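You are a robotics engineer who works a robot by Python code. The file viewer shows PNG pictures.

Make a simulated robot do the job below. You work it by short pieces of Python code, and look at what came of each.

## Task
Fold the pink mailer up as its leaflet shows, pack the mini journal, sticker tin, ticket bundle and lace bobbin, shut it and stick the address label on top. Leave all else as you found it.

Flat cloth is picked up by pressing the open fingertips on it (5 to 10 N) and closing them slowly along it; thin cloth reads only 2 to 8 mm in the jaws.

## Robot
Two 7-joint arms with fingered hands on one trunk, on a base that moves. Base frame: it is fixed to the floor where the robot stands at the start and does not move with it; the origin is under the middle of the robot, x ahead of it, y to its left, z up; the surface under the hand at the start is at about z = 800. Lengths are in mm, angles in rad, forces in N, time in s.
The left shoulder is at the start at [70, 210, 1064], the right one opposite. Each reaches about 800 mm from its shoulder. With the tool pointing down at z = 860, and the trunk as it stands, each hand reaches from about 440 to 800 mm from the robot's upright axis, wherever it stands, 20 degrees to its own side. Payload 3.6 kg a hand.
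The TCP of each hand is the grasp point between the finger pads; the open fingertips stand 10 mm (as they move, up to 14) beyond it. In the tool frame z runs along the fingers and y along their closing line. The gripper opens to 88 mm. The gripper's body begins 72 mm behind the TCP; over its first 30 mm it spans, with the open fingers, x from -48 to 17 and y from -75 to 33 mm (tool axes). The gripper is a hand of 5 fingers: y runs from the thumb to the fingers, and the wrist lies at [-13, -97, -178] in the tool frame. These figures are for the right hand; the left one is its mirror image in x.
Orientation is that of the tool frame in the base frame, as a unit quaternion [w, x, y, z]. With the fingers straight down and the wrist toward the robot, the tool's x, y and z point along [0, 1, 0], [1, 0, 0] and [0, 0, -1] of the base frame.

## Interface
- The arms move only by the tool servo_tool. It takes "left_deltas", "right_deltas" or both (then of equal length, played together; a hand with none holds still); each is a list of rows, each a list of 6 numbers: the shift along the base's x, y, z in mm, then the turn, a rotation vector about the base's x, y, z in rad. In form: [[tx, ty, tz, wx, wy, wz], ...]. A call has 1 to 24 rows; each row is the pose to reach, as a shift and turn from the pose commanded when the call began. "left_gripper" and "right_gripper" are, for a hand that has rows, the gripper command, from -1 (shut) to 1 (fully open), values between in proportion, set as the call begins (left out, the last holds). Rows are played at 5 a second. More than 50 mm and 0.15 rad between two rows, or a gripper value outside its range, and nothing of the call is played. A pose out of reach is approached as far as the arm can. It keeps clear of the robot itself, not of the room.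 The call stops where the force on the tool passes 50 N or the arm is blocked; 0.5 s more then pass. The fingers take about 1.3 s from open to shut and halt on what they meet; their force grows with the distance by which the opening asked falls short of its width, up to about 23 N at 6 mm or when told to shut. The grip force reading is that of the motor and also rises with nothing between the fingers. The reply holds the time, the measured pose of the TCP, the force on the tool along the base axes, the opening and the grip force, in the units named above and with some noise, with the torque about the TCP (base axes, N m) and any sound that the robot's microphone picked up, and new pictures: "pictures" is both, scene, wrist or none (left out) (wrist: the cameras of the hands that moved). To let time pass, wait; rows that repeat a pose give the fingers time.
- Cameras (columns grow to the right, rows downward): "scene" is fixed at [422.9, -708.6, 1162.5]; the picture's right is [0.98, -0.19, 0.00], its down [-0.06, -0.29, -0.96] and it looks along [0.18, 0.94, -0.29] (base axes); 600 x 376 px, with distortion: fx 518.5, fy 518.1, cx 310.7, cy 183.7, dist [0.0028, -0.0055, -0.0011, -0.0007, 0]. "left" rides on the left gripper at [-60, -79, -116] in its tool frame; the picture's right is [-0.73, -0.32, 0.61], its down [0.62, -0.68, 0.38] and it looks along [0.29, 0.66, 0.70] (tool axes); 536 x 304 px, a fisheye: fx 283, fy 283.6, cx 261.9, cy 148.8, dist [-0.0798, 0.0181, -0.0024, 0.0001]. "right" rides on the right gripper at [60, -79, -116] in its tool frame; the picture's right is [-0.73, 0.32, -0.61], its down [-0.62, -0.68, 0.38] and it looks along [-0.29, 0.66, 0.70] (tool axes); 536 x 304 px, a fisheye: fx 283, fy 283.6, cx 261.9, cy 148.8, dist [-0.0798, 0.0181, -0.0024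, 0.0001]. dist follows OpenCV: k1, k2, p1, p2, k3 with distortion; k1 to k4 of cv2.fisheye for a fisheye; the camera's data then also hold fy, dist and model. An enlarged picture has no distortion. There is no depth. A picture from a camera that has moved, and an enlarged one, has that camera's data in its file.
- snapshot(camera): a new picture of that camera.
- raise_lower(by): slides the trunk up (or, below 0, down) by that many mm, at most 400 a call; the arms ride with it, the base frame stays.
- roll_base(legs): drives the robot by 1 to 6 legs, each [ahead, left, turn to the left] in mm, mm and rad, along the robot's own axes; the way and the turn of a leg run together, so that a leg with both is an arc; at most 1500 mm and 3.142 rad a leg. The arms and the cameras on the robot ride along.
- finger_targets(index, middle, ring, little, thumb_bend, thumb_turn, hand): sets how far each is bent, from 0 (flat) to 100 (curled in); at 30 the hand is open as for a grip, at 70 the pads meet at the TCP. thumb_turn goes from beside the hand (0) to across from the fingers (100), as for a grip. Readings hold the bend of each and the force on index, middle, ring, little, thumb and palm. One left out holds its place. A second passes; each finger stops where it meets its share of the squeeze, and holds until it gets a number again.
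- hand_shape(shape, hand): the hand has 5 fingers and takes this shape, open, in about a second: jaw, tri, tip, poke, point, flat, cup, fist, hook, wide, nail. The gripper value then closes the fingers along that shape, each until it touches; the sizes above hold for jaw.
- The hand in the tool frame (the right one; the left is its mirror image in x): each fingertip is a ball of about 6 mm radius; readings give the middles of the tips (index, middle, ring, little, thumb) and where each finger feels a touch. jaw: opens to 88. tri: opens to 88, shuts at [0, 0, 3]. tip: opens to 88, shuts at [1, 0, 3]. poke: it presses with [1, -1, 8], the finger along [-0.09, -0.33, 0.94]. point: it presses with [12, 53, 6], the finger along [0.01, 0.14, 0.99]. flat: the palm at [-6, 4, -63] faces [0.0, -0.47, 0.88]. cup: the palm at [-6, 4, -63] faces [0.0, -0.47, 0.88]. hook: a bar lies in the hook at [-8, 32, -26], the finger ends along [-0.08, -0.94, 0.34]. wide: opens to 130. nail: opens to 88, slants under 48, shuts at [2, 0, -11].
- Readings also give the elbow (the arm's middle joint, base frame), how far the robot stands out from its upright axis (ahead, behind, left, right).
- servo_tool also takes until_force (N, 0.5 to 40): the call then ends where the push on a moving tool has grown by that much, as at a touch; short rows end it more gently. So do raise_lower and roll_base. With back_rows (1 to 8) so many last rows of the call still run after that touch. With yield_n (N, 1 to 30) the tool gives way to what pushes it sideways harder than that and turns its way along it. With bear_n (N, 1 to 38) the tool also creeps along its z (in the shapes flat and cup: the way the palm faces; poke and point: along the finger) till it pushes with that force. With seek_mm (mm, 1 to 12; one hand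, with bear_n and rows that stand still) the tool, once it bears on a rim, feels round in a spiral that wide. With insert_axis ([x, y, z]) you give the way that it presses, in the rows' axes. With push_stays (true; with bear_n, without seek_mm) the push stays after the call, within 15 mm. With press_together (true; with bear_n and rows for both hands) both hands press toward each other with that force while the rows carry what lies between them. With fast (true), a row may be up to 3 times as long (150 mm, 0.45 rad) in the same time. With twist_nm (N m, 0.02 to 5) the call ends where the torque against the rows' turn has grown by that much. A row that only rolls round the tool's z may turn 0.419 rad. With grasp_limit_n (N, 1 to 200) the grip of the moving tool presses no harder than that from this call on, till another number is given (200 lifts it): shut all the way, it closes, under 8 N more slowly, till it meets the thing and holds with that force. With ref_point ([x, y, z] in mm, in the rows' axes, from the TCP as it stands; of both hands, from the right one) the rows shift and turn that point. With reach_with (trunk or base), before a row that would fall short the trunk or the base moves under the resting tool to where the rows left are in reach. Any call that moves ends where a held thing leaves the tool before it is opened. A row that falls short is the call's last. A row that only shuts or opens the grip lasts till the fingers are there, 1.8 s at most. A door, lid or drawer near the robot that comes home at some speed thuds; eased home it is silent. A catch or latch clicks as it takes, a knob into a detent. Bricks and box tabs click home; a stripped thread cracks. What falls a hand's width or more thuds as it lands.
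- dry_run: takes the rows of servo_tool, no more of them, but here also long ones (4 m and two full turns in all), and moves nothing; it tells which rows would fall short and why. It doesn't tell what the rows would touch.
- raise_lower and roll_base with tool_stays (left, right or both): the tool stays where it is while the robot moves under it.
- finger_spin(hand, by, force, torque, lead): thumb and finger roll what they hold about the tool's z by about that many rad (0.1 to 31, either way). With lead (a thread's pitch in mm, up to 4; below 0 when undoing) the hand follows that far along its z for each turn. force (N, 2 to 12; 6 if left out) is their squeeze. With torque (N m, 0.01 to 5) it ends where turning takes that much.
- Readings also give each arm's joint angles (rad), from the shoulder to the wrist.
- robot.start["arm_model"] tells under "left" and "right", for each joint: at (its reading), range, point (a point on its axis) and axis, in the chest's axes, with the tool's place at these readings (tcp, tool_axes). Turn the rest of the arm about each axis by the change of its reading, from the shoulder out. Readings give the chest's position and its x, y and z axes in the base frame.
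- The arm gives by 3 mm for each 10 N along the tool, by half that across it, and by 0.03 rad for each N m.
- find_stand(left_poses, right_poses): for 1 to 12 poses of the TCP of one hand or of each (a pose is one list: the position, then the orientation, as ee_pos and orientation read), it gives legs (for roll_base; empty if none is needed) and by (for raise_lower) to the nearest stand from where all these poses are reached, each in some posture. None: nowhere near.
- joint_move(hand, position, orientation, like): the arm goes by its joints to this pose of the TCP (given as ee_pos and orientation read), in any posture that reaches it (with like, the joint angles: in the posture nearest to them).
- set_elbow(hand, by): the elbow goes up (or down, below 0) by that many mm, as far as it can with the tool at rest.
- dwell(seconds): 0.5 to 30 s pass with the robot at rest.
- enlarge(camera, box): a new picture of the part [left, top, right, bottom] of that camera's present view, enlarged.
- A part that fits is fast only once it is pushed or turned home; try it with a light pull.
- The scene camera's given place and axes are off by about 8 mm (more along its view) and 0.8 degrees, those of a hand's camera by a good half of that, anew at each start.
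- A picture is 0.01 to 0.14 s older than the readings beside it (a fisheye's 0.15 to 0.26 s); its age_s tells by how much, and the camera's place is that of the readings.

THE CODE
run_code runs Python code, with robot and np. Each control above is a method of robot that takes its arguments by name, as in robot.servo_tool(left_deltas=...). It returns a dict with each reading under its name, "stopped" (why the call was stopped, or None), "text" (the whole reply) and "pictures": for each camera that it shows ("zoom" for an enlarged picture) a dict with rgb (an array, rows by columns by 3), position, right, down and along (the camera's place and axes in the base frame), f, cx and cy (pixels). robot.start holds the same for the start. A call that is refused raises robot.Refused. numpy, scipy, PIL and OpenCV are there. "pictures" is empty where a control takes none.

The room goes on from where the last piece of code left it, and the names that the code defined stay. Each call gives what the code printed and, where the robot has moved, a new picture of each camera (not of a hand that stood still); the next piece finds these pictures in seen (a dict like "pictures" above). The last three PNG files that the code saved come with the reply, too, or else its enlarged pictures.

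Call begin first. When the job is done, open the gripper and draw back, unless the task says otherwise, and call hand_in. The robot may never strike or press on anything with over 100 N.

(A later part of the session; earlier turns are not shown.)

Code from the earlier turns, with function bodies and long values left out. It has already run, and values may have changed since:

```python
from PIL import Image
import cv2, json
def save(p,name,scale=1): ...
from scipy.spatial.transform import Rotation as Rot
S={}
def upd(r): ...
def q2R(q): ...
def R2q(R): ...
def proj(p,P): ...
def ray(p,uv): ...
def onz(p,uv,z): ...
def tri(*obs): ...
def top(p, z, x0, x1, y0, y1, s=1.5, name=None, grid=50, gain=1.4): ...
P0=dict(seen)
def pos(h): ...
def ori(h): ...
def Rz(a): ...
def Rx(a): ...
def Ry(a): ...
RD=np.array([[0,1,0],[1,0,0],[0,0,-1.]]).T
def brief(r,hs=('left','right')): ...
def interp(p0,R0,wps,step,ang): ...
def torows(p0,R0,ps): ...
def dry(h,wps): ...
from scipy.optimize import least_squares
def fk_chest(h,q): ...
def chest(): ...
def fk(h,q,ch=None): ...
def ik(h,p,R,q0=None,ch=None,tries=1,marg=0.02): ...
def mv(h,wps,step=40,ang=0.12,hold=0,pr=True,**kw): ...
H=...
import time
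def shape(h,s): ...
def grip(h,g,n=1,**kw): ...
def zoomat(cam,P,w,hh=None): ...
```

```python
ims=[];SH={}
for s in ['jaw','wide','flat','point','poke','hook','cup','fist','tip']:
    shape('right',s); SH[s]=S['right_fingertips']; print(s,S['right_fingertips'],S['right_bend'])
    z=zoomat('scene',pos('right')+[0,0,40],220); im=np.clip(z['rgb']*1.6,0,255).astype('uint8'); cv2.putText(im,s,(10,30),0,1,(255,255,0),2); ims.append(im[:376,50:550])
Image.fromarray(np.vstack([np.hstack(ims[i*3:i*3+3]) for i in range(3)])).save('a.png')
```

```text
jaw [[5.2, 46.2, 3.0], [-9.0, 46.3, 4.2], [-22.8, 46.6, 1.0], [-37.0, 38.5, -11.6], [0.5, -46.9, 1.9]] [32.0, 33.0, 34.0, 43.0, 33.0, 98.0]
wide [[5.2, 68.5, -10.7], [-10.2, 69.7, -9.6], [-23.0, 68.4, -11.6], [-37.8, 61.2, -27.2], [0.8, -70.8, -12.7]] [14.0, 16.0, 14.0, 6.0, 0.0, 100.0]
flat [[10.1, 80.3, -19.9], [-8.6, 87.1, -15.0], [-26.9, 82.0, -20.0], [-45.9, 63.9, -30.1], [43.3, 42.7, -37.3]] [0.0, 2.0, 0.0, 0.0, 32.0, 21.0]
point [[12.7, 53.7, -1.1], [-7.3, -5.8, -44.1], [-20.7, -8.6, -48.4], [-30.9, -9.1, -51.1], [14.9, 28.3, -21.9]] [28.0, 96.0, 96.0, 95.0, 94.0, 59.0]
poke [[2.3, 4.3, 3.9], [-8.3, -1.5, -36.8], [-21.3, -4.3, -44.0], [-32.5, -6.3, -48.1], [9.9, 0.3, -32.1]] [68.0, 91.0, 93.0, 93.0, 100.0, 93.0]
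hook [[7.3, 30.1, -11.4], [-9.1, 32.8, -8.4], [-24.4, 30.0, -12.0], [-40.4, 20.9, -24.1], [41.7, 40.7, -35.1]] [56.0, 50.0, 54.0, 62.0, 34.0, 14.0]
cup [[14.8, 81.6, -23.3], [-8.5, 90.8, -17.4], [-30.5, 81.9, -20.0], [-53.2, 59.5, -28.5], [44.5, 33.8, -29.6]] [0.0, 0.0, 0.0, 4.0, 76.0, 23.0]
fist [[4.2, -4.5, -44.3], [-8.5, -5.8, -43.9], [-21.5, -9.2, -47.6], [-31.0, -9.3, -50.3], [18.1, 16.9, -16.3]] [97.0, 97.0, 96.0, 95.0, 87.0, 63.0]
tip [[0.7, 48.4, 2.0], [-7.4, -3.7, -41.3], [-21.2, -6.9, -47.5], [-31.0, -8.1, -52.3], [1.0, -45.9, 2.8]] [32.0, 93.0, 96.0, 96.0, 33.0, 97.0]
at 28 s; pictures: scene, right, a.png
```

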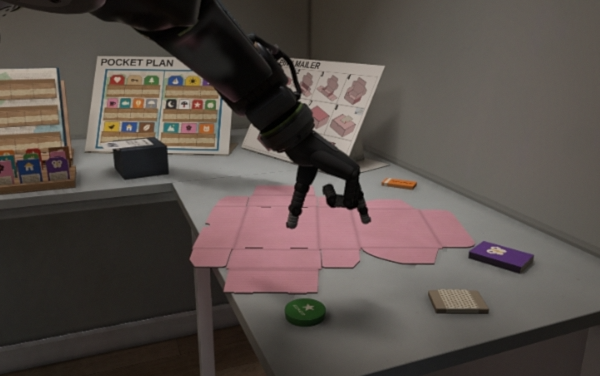

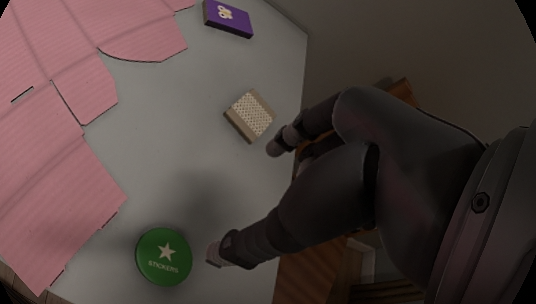

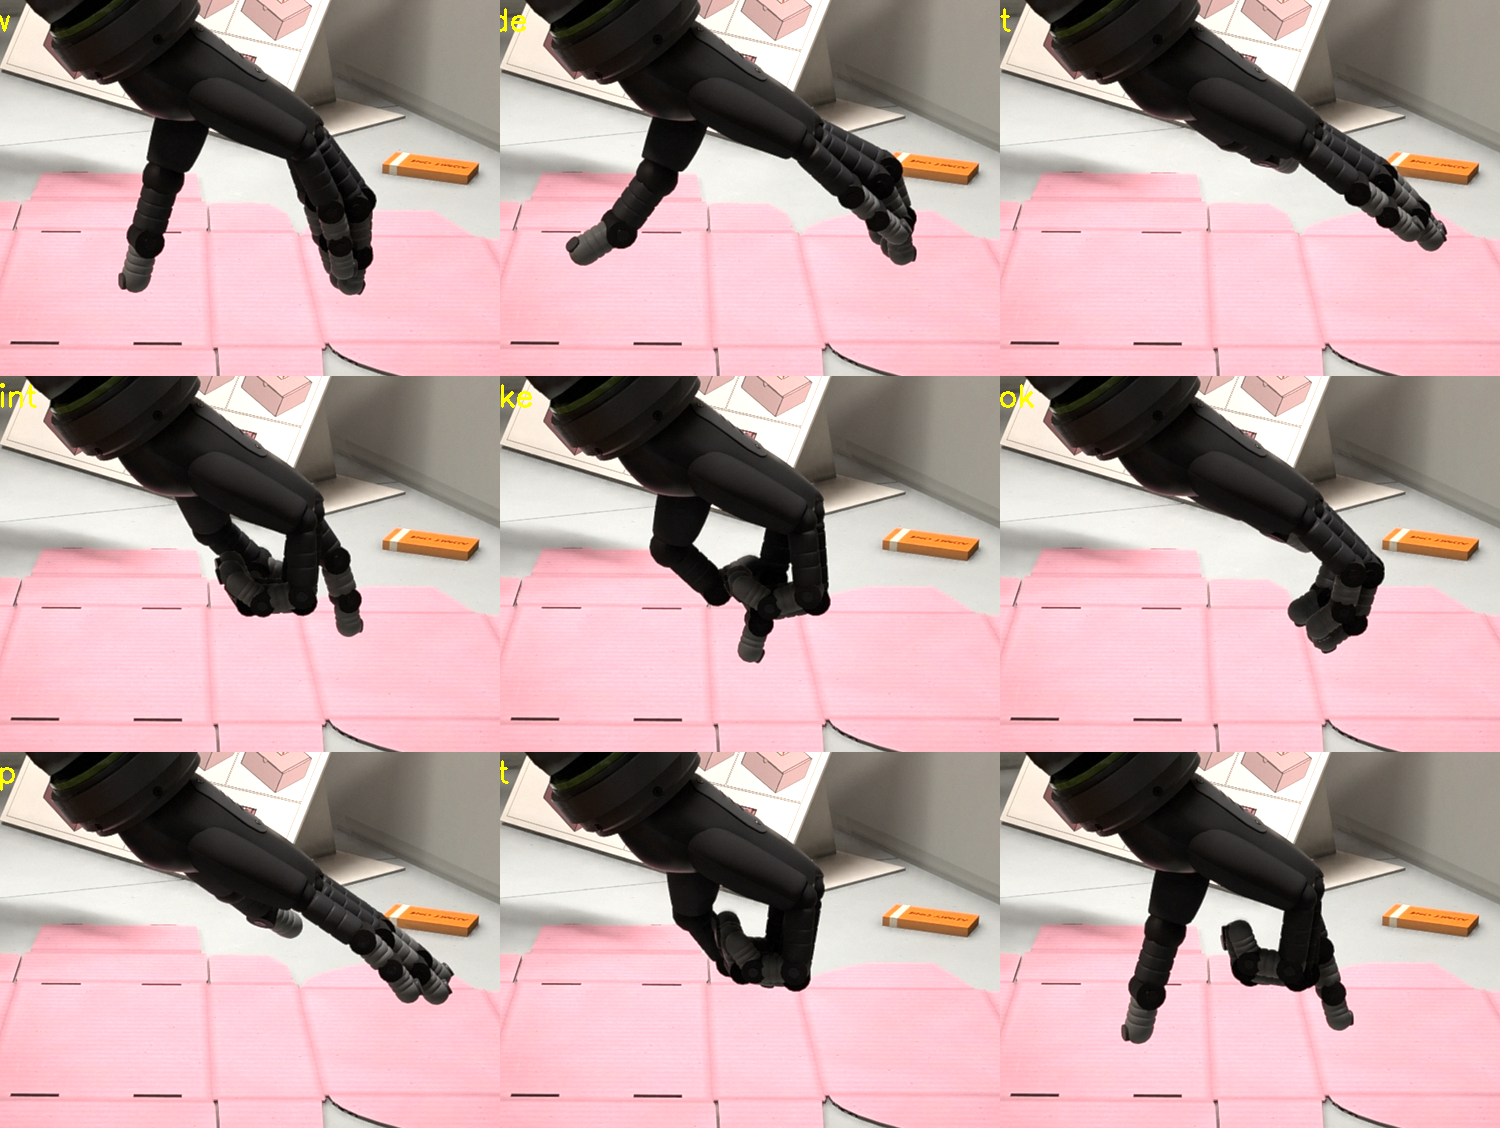

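```python
def fing(h,**kw):
    r=upd(robot.finger_targets(hand=h,**kw)); return r
shape('right','jaw')
ims=[]
for b in (0,15,30,45,60,70,85,100):
    fing('right',index=b,middle=b,ring=b,little=b,thumb_bend=0,thumb_turn=100); fing('right',index=b)
    print(b,S['right_fingertips'],S['right_bend'])
    if b in(0,15,45,70,85,100):
        z=zoomat('scene',pos('right')+[0,0,40],220); im=np.clip(z['rgb']*1.6,0,255).astype('uint8')[:376,50:550].copy(); cv2.putText(im,str(b),(10,30),0,1,(255,255,0),2); ims.append(im)
fing('right',index=0,middle=0,ring=0,little=0)
for tt in (100,50,0):
  for tb in (0,30,70,100):
    fing('right',thumb_bend=tb,thumb_turn=tt); fing('right',thumb_bend=tb); print(tt,tb,S['right_fingertips'][4],S['right_bend'][4:])
    if (tt,tb) in((100,70),(50,0),(0,0)):
        z=zoomat('scene',pos('right')+[0,0,40],220); im=np.clip(z['rgb']*1.6,0,255).astype('uint8')[:376,50:550].copy(); cv2.putText(im,str((tt,tb)),(10,30),0,1,(255,255,0),2); ims.append(im)
Image.fromarray(np.vstack([np.hstack(ims[i*3:i*3+3]) for i in range(3)])).save('a.png')
shape('right','jaw');
```

```text
0 [[10.1, 80.9, -20.6], [-9.9, 89.0, -16.0], [-26.9, 81.5, -20.1], [-43.9, 62.5, -28.0], [2.3, -66.2, -6.3]] [0.0, 0.0, 0.0, 3.0, 0.0, 95.0]
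15 [[6.9, 67.2, -6.9], [-9.5, 71.9, -3.5], [-25.0, 67.9, -7.9], [-39.8, 56.4, -22.2], [2.3, -66.2, -6.3]] [14.0, 15.0, 15.0, 16.0, 0.0, 95.0]
30 [[4.5, 48.4, 2.0], [-8.6, 49.6, 4.8], [-23.1, 50.7, 0.2], [-35.5, 48.2, -15.2], [2.3, -66.2, -6.3]] [31.0, 30.0, 30.0, 30.0, 0.0, 96.0]
45 [[5.3, 33.2, 3.8], [-9.0, 34.6, 2.8], [-22.7, 33.3, 0.6], [-34.9, 33.5, -9.9], [2.3, -66.2, -6.3]] [45.0, 44.0, 45.0, 45.0, 0.0, 95.0]
60 [[5.0, 16.9, 3.9], [-8.6, 17.8, 3.0], [-22.9, 18.1, -0.2], [-40.3, 33.7, -8.9], [2.3, -66.2, -6.3]] [60.0, 60.0, 60.0, 46.0, 0.0, 95.0]
70 [[4.5, 5.9, 4.7], [-8.9, 6.1, 3.1], [-22.6, 7.4, -0.1], [-40.7, 17.8, -7.0], [2.3, -66.2, -6.3]] [69.0, 70.0, 69.0, 56.0, 0.0, 95.0]
85 [[3.0, -13.6, -22.1], [-8.3, -10.6, -23.2], [-20.0, -14.2, -26.6], [-29.2, -10.1, -23.8], [2.3, -66.2, -6.3]] [85.0, 85.0, 85.0, 80.0, 0.0, 95.0]
100 [[4.5, -4.0, -48.1], [-7.6, -6.0, -49.2], [-21.1, -8.7, -52.8], [-30.0, -9.5, -57.1], [2.3, -66.2, -6.3]] [100.0, 100.0, 100.0, 100.0, 0.0, 95.0]
100 0 [2.3, -66.2, -6.3] [0.0, 95.0]
100 30 [-0.1, -50.7, 0.8] [31.0, 99.0]
100 70 [-1.9, -13.6, 5.0] [32.0, 100.0]
100 100 [19.4, 29.2, -30.1] [100.0, 40.0]
50 0 [60.9, -57.7, -24.2] [11.0, 46.0]
50 30 [59.4, -47.5, -18.1] [31.0, 51.0]
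50 70 [51.3, -8.3, -10.8] [78.0, 40.0]
50 100 [31.5, 33.4, -40.4] [100.0, 4.0]
0 0 [90.5, -37.3, -75.2] [4.0, 0.0]
0 30 [90.9, -24.6, -66.9] [35.0, 3.0]
0 70 [79.9, 9.8, -51.8] [34.0, 9.0]
0 100 [32.9, 37.4, -44.6] [98.0, 0.0]
at 78 s; pictures: scene, a.png
```

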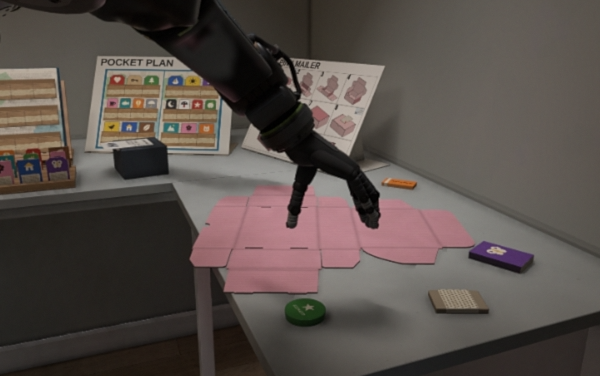

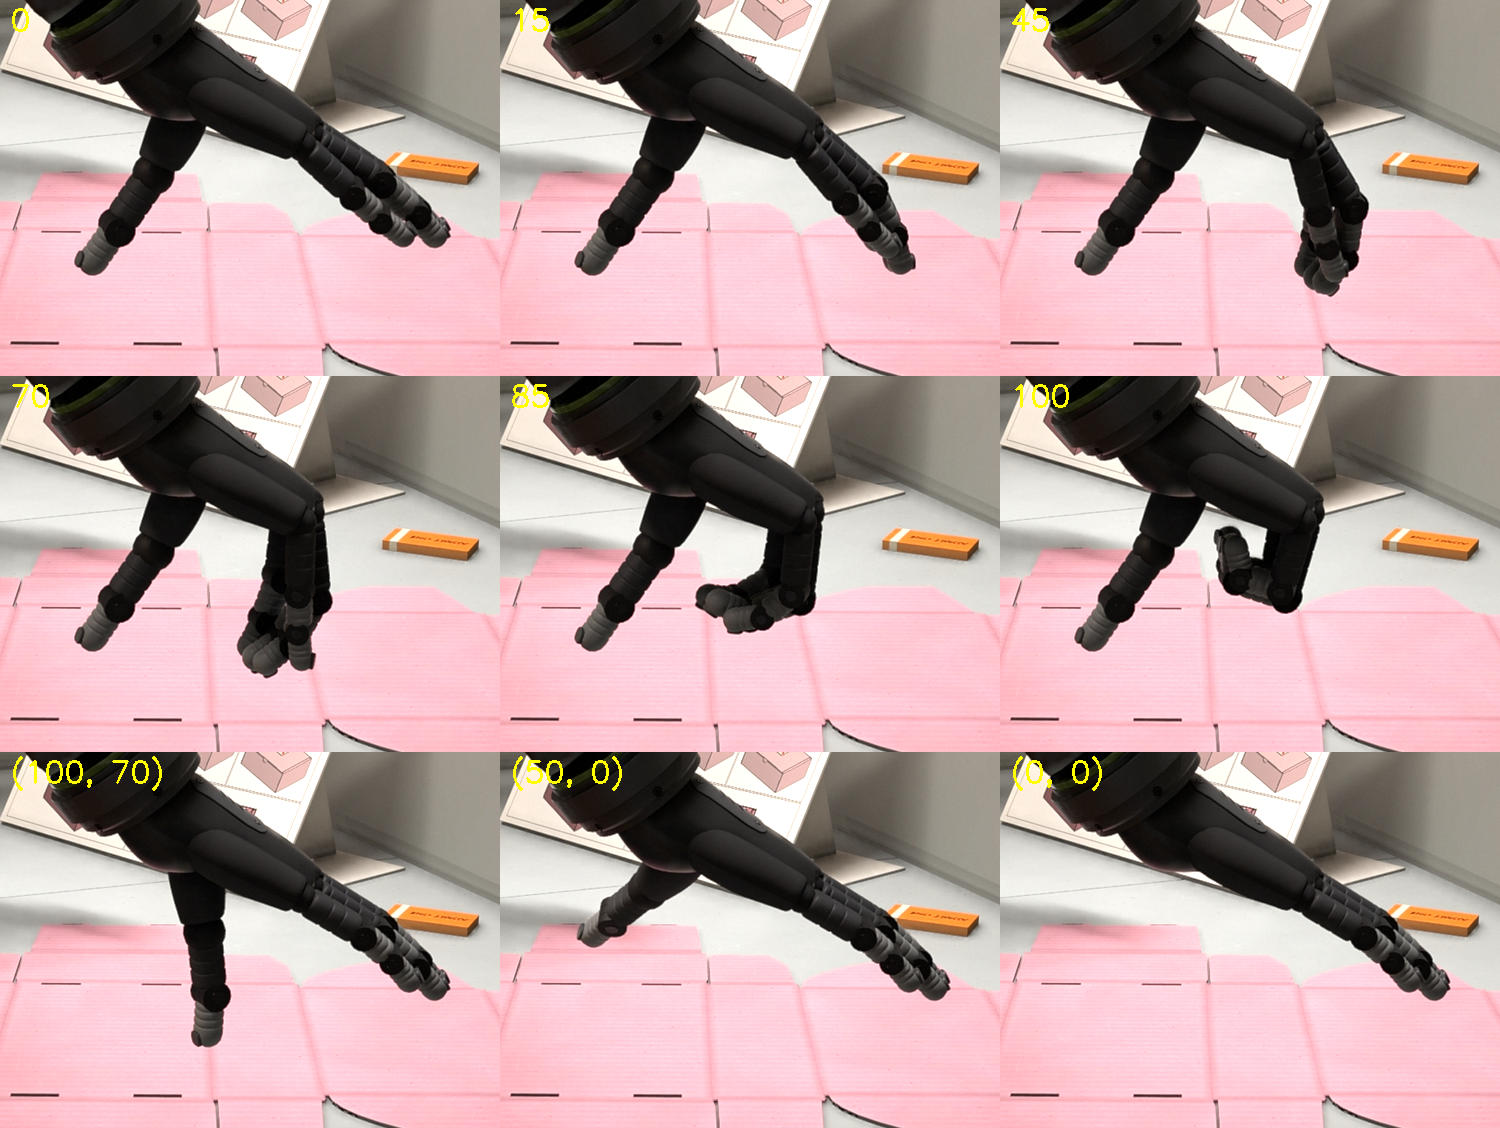

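```python
def snap(cam): return robot.snapshot(camera=cam)['pictures'][cam]
def tiles(cam,pts,nx,ny,p=None):
    p=p or snap(cam); uv=proj(p,np.array(pts,float)); H_,W_=p['rgb'].shape[:2]
    l,t=np.clip(uv.min(0)-3,0,[W_,H_]); r_,b=np.clip(uv.max(0)+3,0,[W_,H_]); out=[]
    for i in range(nx):
        for j in range(ny):
            bx=[max(0,l+(r_-l)*i/nx-4),max(0,t+(b-t)*j/ny-4),min(W_,l+(r_-l)*(i+1)/nx+4),min(H_,t+(b-t)*(j+1)/ny+4)]
            out.append(robot.enlarge(camera=cam,box=[float(x) for x in bx])['pictures']['zoom'])
    return out
def plane_view(ps,O,U,V,u0,u1,v0,v1,s=2,name=None,grid=20,gain=1.3):
    us=np.arange(u1,u0,-1/s); vs=np.arange(v1,v0,-1/s); A,B=np.meshgrid(us,vs,indexing='ij')
    P=np.array(O)+A[...,None]*np.array(U)+B[...,None]*np.array(V)
    out=np.zeros(A.shape+(3,),'uint8'); best=np.full(A.shape,-1e9)
    for p in ps:
        uv=proj(p,P).astype('float32'); H_,W_=p['rgb'].shape[:2]
        m=np.minimum(np.minimum(uv[...,0],W_-1-uv[...,0]),np.minimum(uv[...,1],H_-1-uv[...,1]))
        m[((P-p['position'])@p['along'])<=0]=-1
        im=cv2.remap(np.asarray(p['rgb']).astype('uint8'),uv[...,0],uv[...,1],cv2.INTER_LINEAR)
        k=(m>best)&(m>=0); out[k]=im[k]; best[k]=m[k]
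    raw=out.copy(); im=np.clip(out*gain,0,255).astype('uint8')
    if grid:
        for x in range(int(np.ceil(u0/grid))*grid,int(u1),grid):
            r=int((u1-x)*s); cv2.putText(im,str(x),(0,r+3),0,0.35,(255,255,0),1)
            for y in range(int(np.ceil(v0/grid))*grid,int(v1),grid):
                c=int((v1-y)*s); cv2.drawMarker(im,(c,r),(0,0,255),cv2.MARKER_CROSS,4,1)
        for y in range(int(np.ceil(v0/grid))*grid,int(v1),grid):
            c=int((v1-y)*s); cv2.putText(im,str(y),(c-10,10),0,0.35,(255,255,0),1)
    if name: Image.fromarray(im).save(name)
    return raw
BX=dict(c=np.array([542,176,800.]),yaw=-0.185)
def B2W(u,v=None,z=None):
    if v is None: u,v,z=u
    return BX['c']+Rz(BX['yaw'])@np.array([u,v,z],float)
def W2B(P): return Rz(BX['yaw']).T@(np.array(P,float)-BX['c'])
t0=time.time()
pts=[B2W(u,v,3) for u in(-150,360) for v in(-200,200)]+[B2W(u,v,3) for u in(-80,80) for v in(-265,265)]
TL=tiles('left',pts,3,3); print(time.time()-t0)
R_=Rz(BX['yaw'])
plane_view(TL,B2W(0,0,3),R_[:,0],R_[:,1],-160,370,-280,280,2.2,'a.png');
```

```text
7.927050590515137
at 78 s; pictures: a.png
```

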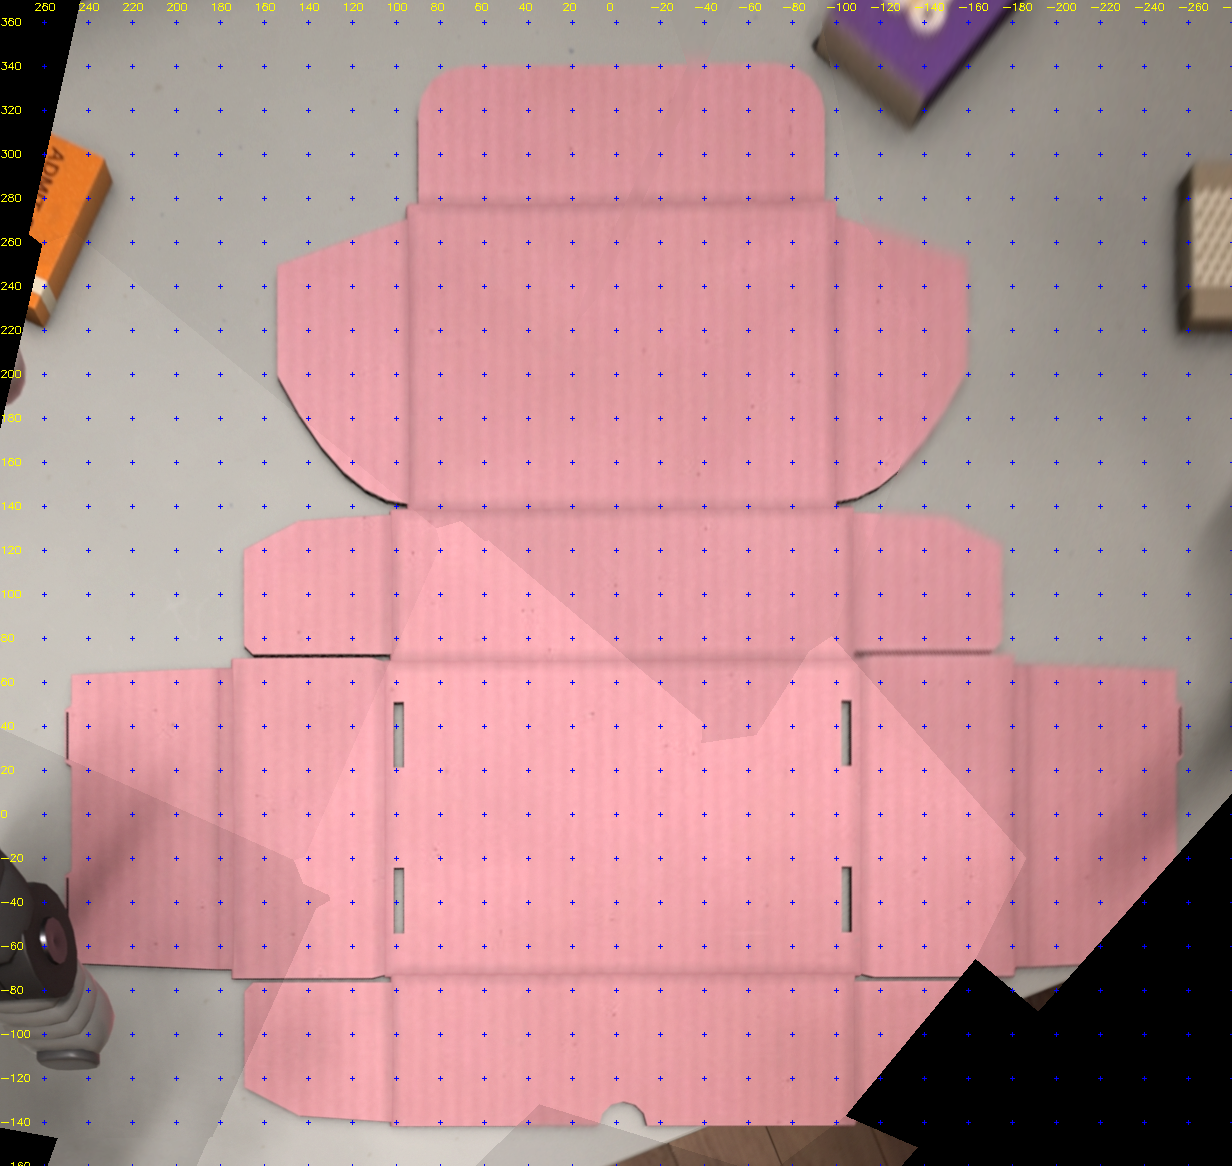

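```python
TPL=plane_view(TL,B2W(0,0,3),R_[:,0],R_[:,1],-160,370,-280,280,2,None)
FE=[(36,99),(-39,99),(36,-104),(-39,-104),(-135,-3),(-123,168),(-78,168),(-73,174),(71,172),(121,169),(140,98),(199,154),(250,154),(277,93),(335,85),(335,-88),(277,-97),(252,-159),(141,-103),(123,-174),(72,-177),(66,-253),(63,246),(-73,-180),(-141,102)]
def pink(im):
    f=im.astype('float32')+4; return np.clip((f[...,0]-f[...,1])/(f[...,0]+f[...,1])*8,0,1)*np.clip(f[...,0]/np.percentile(f[...,0],80)*1.6,0,1)
def match(ps):
    im=plane_view(ps,B2W(0,0,3),R_[:,0],R_[:,1],-160,370,-280,280,2,None); a=pink(TPL); b=pink(im); out={}
    for i,(u,v) in enumerate(FE):
        r=int((370-u)*2);c=int((280-v)*2); w=22;m=44
        if r-w-m<0 or c-w-m<0 or r+w+m>=a.shape[0] or c+w+m>=a.shape[1]: m=min(r-w,c-w,a.shape[0]-r-w-1,a.shape[1]-c-w-1)
        if (im[r-w-8:r+w+8,c-w-8:c+w+8].sum(-1)==0).any(): continue
        res=cv2.matchTemplate(b[r-w-m:r+w+m+1,c-w-m:c+w+m+1],a[r-w:r+w+1,c-w:c+w+1],cv2.TM_CCOEFF_NORMED)
        _,mx,_,(x,y)=cv2.minMaxLoc(res)
        if mx<0.85 or min(x,y)==0 or max(x,y)>=2*m: continue
        dx=0.5*(res[y,x-1]-res[y,x+1])/(res[y,x-1]-2*res[y,x]+res[y,x+1]); dy=0.5*(res[y-1,x]-res[y+1,x])/(res[y-1,x]-2*res[y,x]+res[y+1,x])
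        out[i]=B2W(u-(y+dy-m)/2,v-(x+dx-m)/2,3)
    return out
OBS=[]
def observe(cam):
    ps=tiles(cam,pts,2,2); m=match(ps); p=ps[0]
    C=np.array([p['right'],p['down'],p['along']]).T; o=np.mean([q['position'] for q in ps],0)
    if cam!='scene':
        p=snap(cam); C=np.array([p['right'],p['down'],p['along']]).T
    else: p=P0['scene'];C=np.array([p['right'],p['down'],p['along']]).T
    OBS.append((cam,o,C,m)); print(cam,len(m),np.round(np.mean([W2B(m[i])[:2]-FE[i] for i in m],0),1) if m else None)
observe('left')
r=mv('right',([520,-150,1060],RD),pr=False); observe('scene'); observe('right')
for P,R in [([560,-60,960],Rz(0.3)@RD),([600,-50,1000],Rz(0.7)@RD),([480,0,1000],RD),([620,-20,930],Rz(0.2)@Ry(0.2)@RD)]:
    r=mv('right',(P,R),hold=2); observe('right')
r=mv('right',([520,-150,1060],RD),pr=False)
for P,R in [([520,350,960],Rz(-0.4)@RD),([580,330,1000],Rz(-0.9)@RD),([470,250,1000],RD),([600,300,930],Rz(-0.3)@Ry(0.2)@RD)]:
    r=mv('left',(P,R),hold=2); observe('left')
```

```text
left 24 [ 0.1 -0.2]
scene 20 [-10.    8.6]
right 18 [-1.5  7.4]
t=80.9 stopped=None
 right p=[560.3, -61.0, 960.2] F=[-0.3, 0.2, 0.4] gap=85.0 gf=0.0 ff=[0.0, 0.0, 0.1, 0.0, 0.1, 0.1]
  right joints allow a turn about the tool's z of: [1.745, -0.524]
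right 19 [-1.3  8.7]
t=82.4 stopped=None
 right p=[601.3, -49.8, 1000.6] F=[0.0, 0.2, 0.8] gap=85.0 gf=0.1 ff=[0.0, 0.1, 0.0, 0.1, 0.0, 0.1]
  right joints allow a turn about the tool's z of: [1.92, -1.222]
right 23 [-4.8  8.9]
t=84.5 stopped=None
 right p=[478.0, -1.6, 999.3] F=[-0.2, 1.0, 0.1] gap=85.0 gf=0.1 ff=[0.1, 0.0, 0.1, 0.0, 0.0, 0.1]
  right joints allow a turn about the tool's z of: [1.571, -1.047]
right 20 [-1.   6.6]
t=86.3 stopped=None
 right p=[621.2, -19.8, 930.8] F=[-0.5, 0.3, -0.2] gap=85.0 gf=0.0 ff=[0.1, 0.0, 0.0, 0.0, 0.0, 0.0]
  right joints allow a turn about the tool's z of: [1.047, -1.222]
right 19 [0.6 6. ]
t=90.1 stopped=None
 left p=[518.2, 350.1, 957.8] F=[0.6, -0.7, 0.0] gap=87.9 gf=0.1 ff=[0.0, 0.0, 0.0, 0.0, 0.0, 0.0]
  left joints allow a turn about the tool's z of: [1.396, -2.094]
left 25 [-2.8 -1.1]
t=91.8 stopped=None
 left p=[581.6, 329.4, 1000.6] F=[-0.3, 0.0, 0.4] gap=87.9 gf=0.0 ff=[0.0, 0.0, 0.1, 0.0, 0.0, 0.1]
  left joints allow a turn about the tool's z of: [0.698, -2.443]
left 23 [-3.2 -1.1]
t=93.9 stopped=None
 left p=[469.5, 248.4, 1002.1] F=[0.0, 0.5, -0.7] gap=87.9 gf=0.0 ff=[0.1, 0.0, 0.1, 0.1, 0.1, 0.0]
  left joints allow a turn about the tool's z of: [2.443, -1.571]
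left 22 [0.8 0.9]
t=96.3 stopped=None
 left p=[599.9, 302.5, 926.9] F=[-0.3, 0.4, 0.6] gap=87.9 gf=0.0 ff=[0.0, 0.0, 0.1, 0.0, 0.0, 0.0]
  left joints allow a turn about the tool's z of: [1.047, -1.745]
left 22 [ 0.4 -1.4]
at 96 s; pictures: scene, right, left, 190_zoom.png, 191_zoom.png, 192_zoom.png
```

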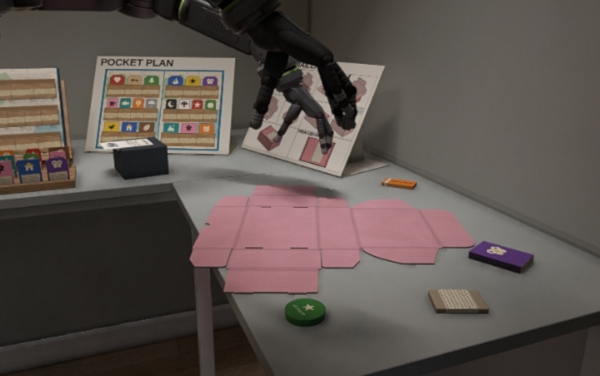

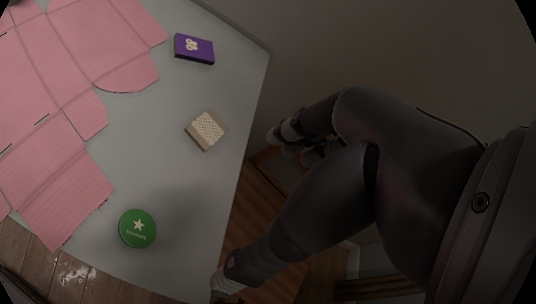

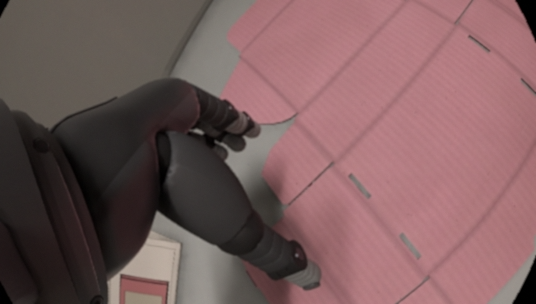

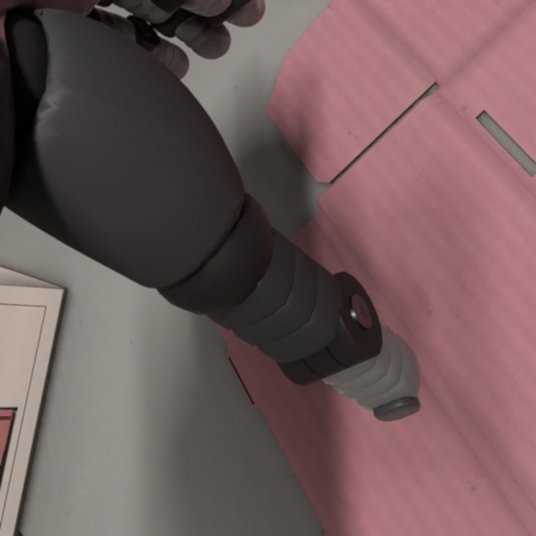

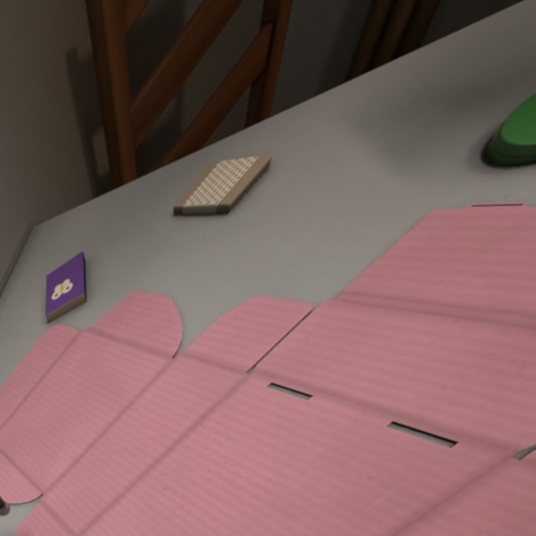

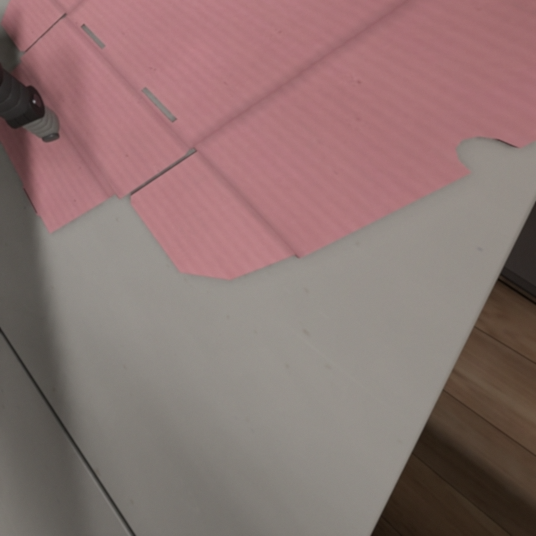

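```python
def tips(h): return pos(h)+np.array(S[h+'_fingertips'])@ori(h).T
r=mv('left',(B2W(0,40,30),Rz(-0.4)@RD))
r=mv('left',(B2W(0,40,5),None),step=3,until_force=2)
print(np.round(tips('left'),1)); print(r['text'])
ZT=zoomat('scene',pos('left'),100)
```

```text
t=97.6 stopped=None
 left p=[548.9, 214.8, 833.4] F=[0.3, 0.3, 0.2] gap=87.9 gf=0.1 ff=[0.1, 0.0, 0.1, 0.1, 0.0, 0.1]
  left joints allow a turn about the tool's z of: [0.175, -2.443]
t=99.9 stopped=stopped in row 9 (left hand): the force on the tool changed by as much as was asked; the commanded pose now lies on the row's line, as far along as the tool got
 left p=[551.5, 214.2, 811.7] F=[0.1, -0.3, 0.6] gap=87.7 gf=0.1 ff=[0.0, 0.6, 0.0, 0.1, 0.1, 0.0]
  left joints allow a turn about the tool's z of: [0.175, -2.443] | stopped in row 9 (left hand): the force on the tool changed by as much as was asked; the commanded pose now lies on the row's line, as far along as the tool got
[[595.  190.1 809.7]
 [601.2 202.8 808.2]
 [607.1 216.5 811.4]
 [609.8 228.3 827.6]
 [505.7 234.5 811.3]]
time_s: 99.9
left_ee_pos: [551.5, 214.2, 811.7]
left_orientation: [-0.002, 0.833, 0.553, 0.0]
left_force: [0.1, -0.3, 0.6]
left_torque: [0.02, -0.02, 0.02]
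left_finger_gap: 87.7
left_finger_force: 0.1
left_shape: jaw
left_bend: [30.0, 30.0, 30.0, 30.0, 30.0, 97.0]
left_finger forces: [0.0, 0.6, 0.0, 0.1, 0.1, 0.0]
left_fingertips: [[-5.3, 49.4, 1.8], [8.8, 50.2, 3.4], [23.7, 50.4, 0.2], [35.7, 48.2, -16.0], [0.9, -50.1, 0.6]]
left_touch: [-, [6.3, 51.7, 9.1], -, -, -]
left_joint angles: [1.354, 0.853, -2.009, 1.607, 0.747, -0.464, 0.937]
left_elbow: [283.2, 423.6, 1160.0]
right_ee_pos: [520.7, -150.9, 1058.9]
right_orientation: [-0.001, 0.708, 0.707, 0.002]
right_force: [1.0, -0.1, -0.3]
right_torque: [0.01, 0.03, 0.01]
right_finger_gap: 85.0
right_finger_force: 0.0
right_shape: jaw
right_bend: [31.0, 30.0, 30.0, 33.0, 32.0, 96.0]
right_finger forces: [0.0, 0.1, 0.0, 0.0, 0.0, 0.1]
right_fingertips: [[4.6, 47.8, 3.2], [-8.9, 49.9, 3.8], [-23.7, 49.9, 0.4], [-35.9, 46.3, -14.8], [-0.6, -50.2, 1.3]]
right_joint angles: [2.037, 0.803, -2.063, 2.08, 1.117, -1.108, 1.421]
right_elbow: [279.5, -413.5, 1312.7]
left joints allow a turn about the tool's z of: [0.175, -2.443]
trunk travel left (down, up): [-755.0, 185.0]
robot x, y, heading: [0.1, -3.3, 0.0]
stands out: [617.0, 267.0, 500.0, 486.0]
chest position: [3.1, 0.1, 1218.6]
chest axes: [[1.0, 0.0, -0.0032], [0.0, 1.0, -0.0002], [0.0032, 0.0002, 1.0]]
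stopped in row 9 (left hand): the force on the tool changed by as much as was asked; the commanded pose now lies on the row's line, as far along as the tool got
at 100 s; pictures: scene, left, 197_zoom.png
```

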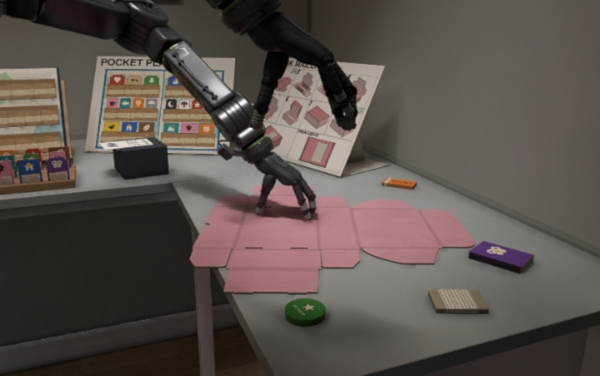

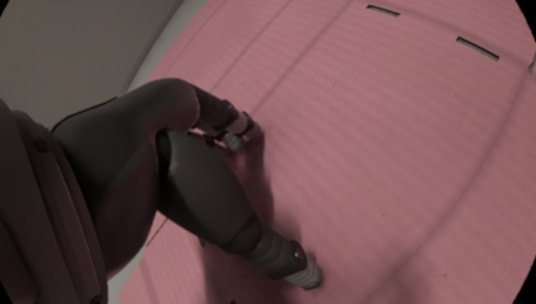

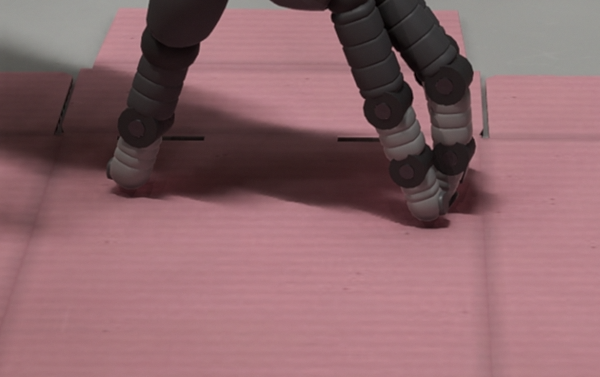

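```python
tp=tips('left'); Cs=np.array([P0['scene'][k] for k in('right','down','along')]).T
EX=[(tp[4],ray(ZT,(129,171))),(tp[0],ray(ZT,(428,204)))]
r=mv('left',(B2W(-20,100,150),None),pr=False)
cams=['scene','left','right']
def resid(x):
    off=x[:18].reshape(3,6); F=x[18:18+2*len(FE)].reshape(-1,2); pn=x[18+2*len(FE):].reshape(-1,6); out=[]
    for k,(cam,o,C,m) in enumerate(OBS):
        of=off[cams.index(cam)]+(pn[k] if cam!='scene' else 0); o2=o+C@of[:3]; Rr=C@Rot.from_rotvec(of[3:]/300).as_matrix()@C.T
        for i,P in m.items():
            d=Rr@(P-o); d/=np.linalg.norm(d); X=np.r_[F[i],802.8]-o2; out+=list(np.cross(d,X)/0.5)
    of=off[0]; Rr=Cs@Rot.from_rotvec(of[3:]/300).as_matrix()@Cs.T
    for X,(o,d) in EX: out+=list(np.cross(Rr@d,X-o-Cs@of[:3])/0.7)
    out+=list((off/np.array([[8,8,10,4,4,4],[4,4,4,2.5,2.5,2.5],[4,4,4,2.5,2.5,2.5]])).ravel())
    out+=list((pn/np.array([.5,.5,.5,.5,.5,.5])).ravel())
    return np.array(out)
x0=np.r_[np.zeros(18),np.array([B2W(u,v,0)[:2] for u,v in FE]).ravel(),np.zeros(6*len(OBS))]
s=least_squares(resid,x0,loss='soft_l1',max_nfev=30)
OFF=dict(zip(cams,s.x[:18].reshape(3,6))); print(OFF, np.std(s.fun),np.median(abs(s.fun)))
F=s.x[18:18+2*len(FE)].reshape(-1,2); print(np.round([W2B(np.r_[f,0])[:2]-fe for f,fe in zip(F,FE)],1).T)
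print(np.round(s.x[18+2*len(FE):].reshape(-1,6),1))
```

```text
{'scene': array([-2.01965337,  2.77125974, -8.09738125,  0.29659192,  2.61583703,
       -1.97230394]), 'left': array([-2.02503469,  2.99595687,  0.07388461, -0.17604814, -0.30271042,
        1.38612335]), 'right': array([-0.43792553,  0.19619054, -0.41278996, -2.97992543,  0.35617442,
        0.89212989])} 1.2860488433289057 0.280861999042088
[[-3.1 -3.3 -3.1 -4.9 -3.  -2.  -1.9 -1.9 -1.4 -1.2 -1.7 -0.5 -0.7 -1.
  -1.2 -2.8 -2.7 -4.9 -3.  -4.4 -3.9 -4.5 -1.  -0.5 -2.5]
 [ 4.2  4.6  3.9  4.4  4.5  5.4  5.3  5.3  4.5  4.4  4.3  3.6  3.6  3.3
   3.1  2.6  2.6  3.7  2.6  4.1  4.   4.5  4.6 -9.4  4.8]]
[[-0.2 -0.1 -0.5  0.3 -0.3  0.5]
 [-0.  -0.  -0.  -0.  -0.   0. ]
 [-0.  -0.1  0.6  0.   0.1 -0. ]
 [ 0.   0.3 -0.1 -0.1 -0.   0. ]
 [ 0.3 -0.1  0.8 -0.7  0.3  0.8]
 [ 0.2 -0.7 -0.3  0.3  0.  -0. ]
 [-0.6  0.4 -0.9  0.2 -0.5 -0.6]
 [-0.5 -1.1  0.7 -0.3 -0.  -0.3]
 [ 0.4 -0.1  0.1 -0.5  0.2 -0.7]
 [ 0.2  0.2  0.3  1.5  0.6  2.5]
 [-0.   1.5 -0.9 -0.2 -0.4 -0.2]]
at 101 s; pictures: scene, left
```

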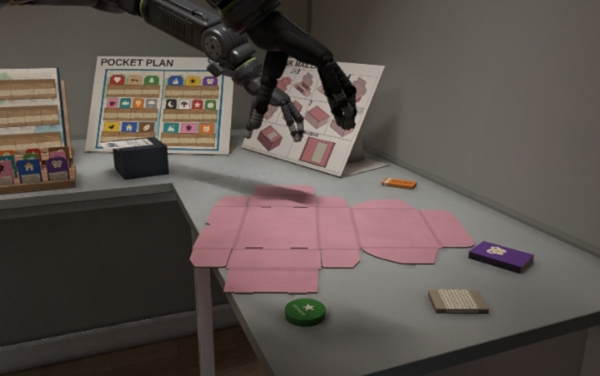

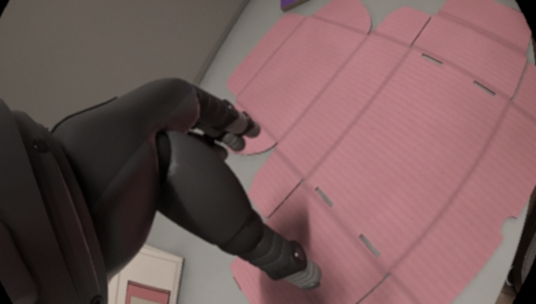

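```python
CT={}
for h in('left','right'):
    Cs_=[]
    for i in range(4):
        r=robot.snapshot(camera=h); p=r['pictures'][h]; Cs_.append(ori(h).T@np.array([p['right'],p['down'],p['along']]).T)
    CT[h]=np.mean(Cs_,0)
def cal(p,cam):
    if p.get('cal'): return p
    C=Cs if cam=='scene' else ori(cam)@CT[cam]; of=OFF[cam]; Rr=C@Rot.from_rotvec(of[3:]/300).as_matrix()@C.T
    q=dict(p); q['position']=np.array(p['position'])+C@of[:3]
    for k in('right','down','along'): q[k]=Rr@np.array(p[k])
    q['cal']=True; return q
SC=cal(P0['scene'],'scene')
def snap(cam): return cal(robot.snapshot(camera=cam)['pictures'][cam],cam)
def enl(cam,bx): return cal(robot.enlarge(camera=cam,box=[float(x) for x in bx])['pictures']['zoom'],cam)
def tiles(cam,pts,nx,ny,p=None):
    p=p or (SC if cam=='scene' else snap(cam)); uv=proj(p,np.array(pts,float)); H_,W_=p['rgb'].shape[:2]
    l,t=np.clip(uv.min(0)-3,0,[W_,H_]); r_,b=np.clip(uv.max(0)+3,0,[W_,H_]); out=[]
    for i in range(nx):
        for j in range(ny):
            out.append(enl(cam,[max(0,l+(r_-l)*i/nx-4),max(0,t+(b-t)*j/ny-4),min(W_,l+(r_-l)*(i+1)/nx+4),min(H_,t+(b-t)*(j+1)/ny+4)]))
    return out
def zoomat(cam,P,w,hh=None):
    p=snap(cam) if cam!='scene' else SC
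    c=proj(p,np.array(P,float)); H_,W_=p['rgb'].shape[:2]
    hh=hh or (w*376/600 if cam=='scene' else w)
    l=float(np.clip(c[0]-w/2,0,W_-w)); t=float(np.clip(c[1]-hh/2,0,H_-hh))
    return enl(cam,[l,t,l+w,t+hh])
for n,uv in dict(corner=(173,182),edge1=(265,365),edge2=(222,277),ledge=(0,200),redge=(598,313),redge2=(400,363),wall1=(380,160),wall2=(598,253),stand=(75,187)).items(): print(n,np.round(onz(SC,uv,800)))
r=mv('left',([480,330,1050],RD),pr=False)
sc=snap('scene'); 
plane_view([sc],[0,0,800],[1,0,0],[0,1,0],-100,1100,-350,950,0.8,'a.png',grid=100)
plane_view([snap('left'),snap('right')],[0,0,800],[1,0,0],[0,1,0],-100,1100,-350,950,0.8,'b.png',grid=100);
```

```text
corner [328. 505. 800.]
edge1 [ 467. -226.  800.]
edge2 [427.  -6. 800.]
ledge [-22. 430. 800.]
redge [ 912. -197.  800.]
redge2 [ 616. -250.  800.]
wall1 [885. 628. 800.]
wall2 [1048.  -30.  800.]
stand [111. 501. 800.]
at 103 s; pictures: scene, left, a.png, b.png
```

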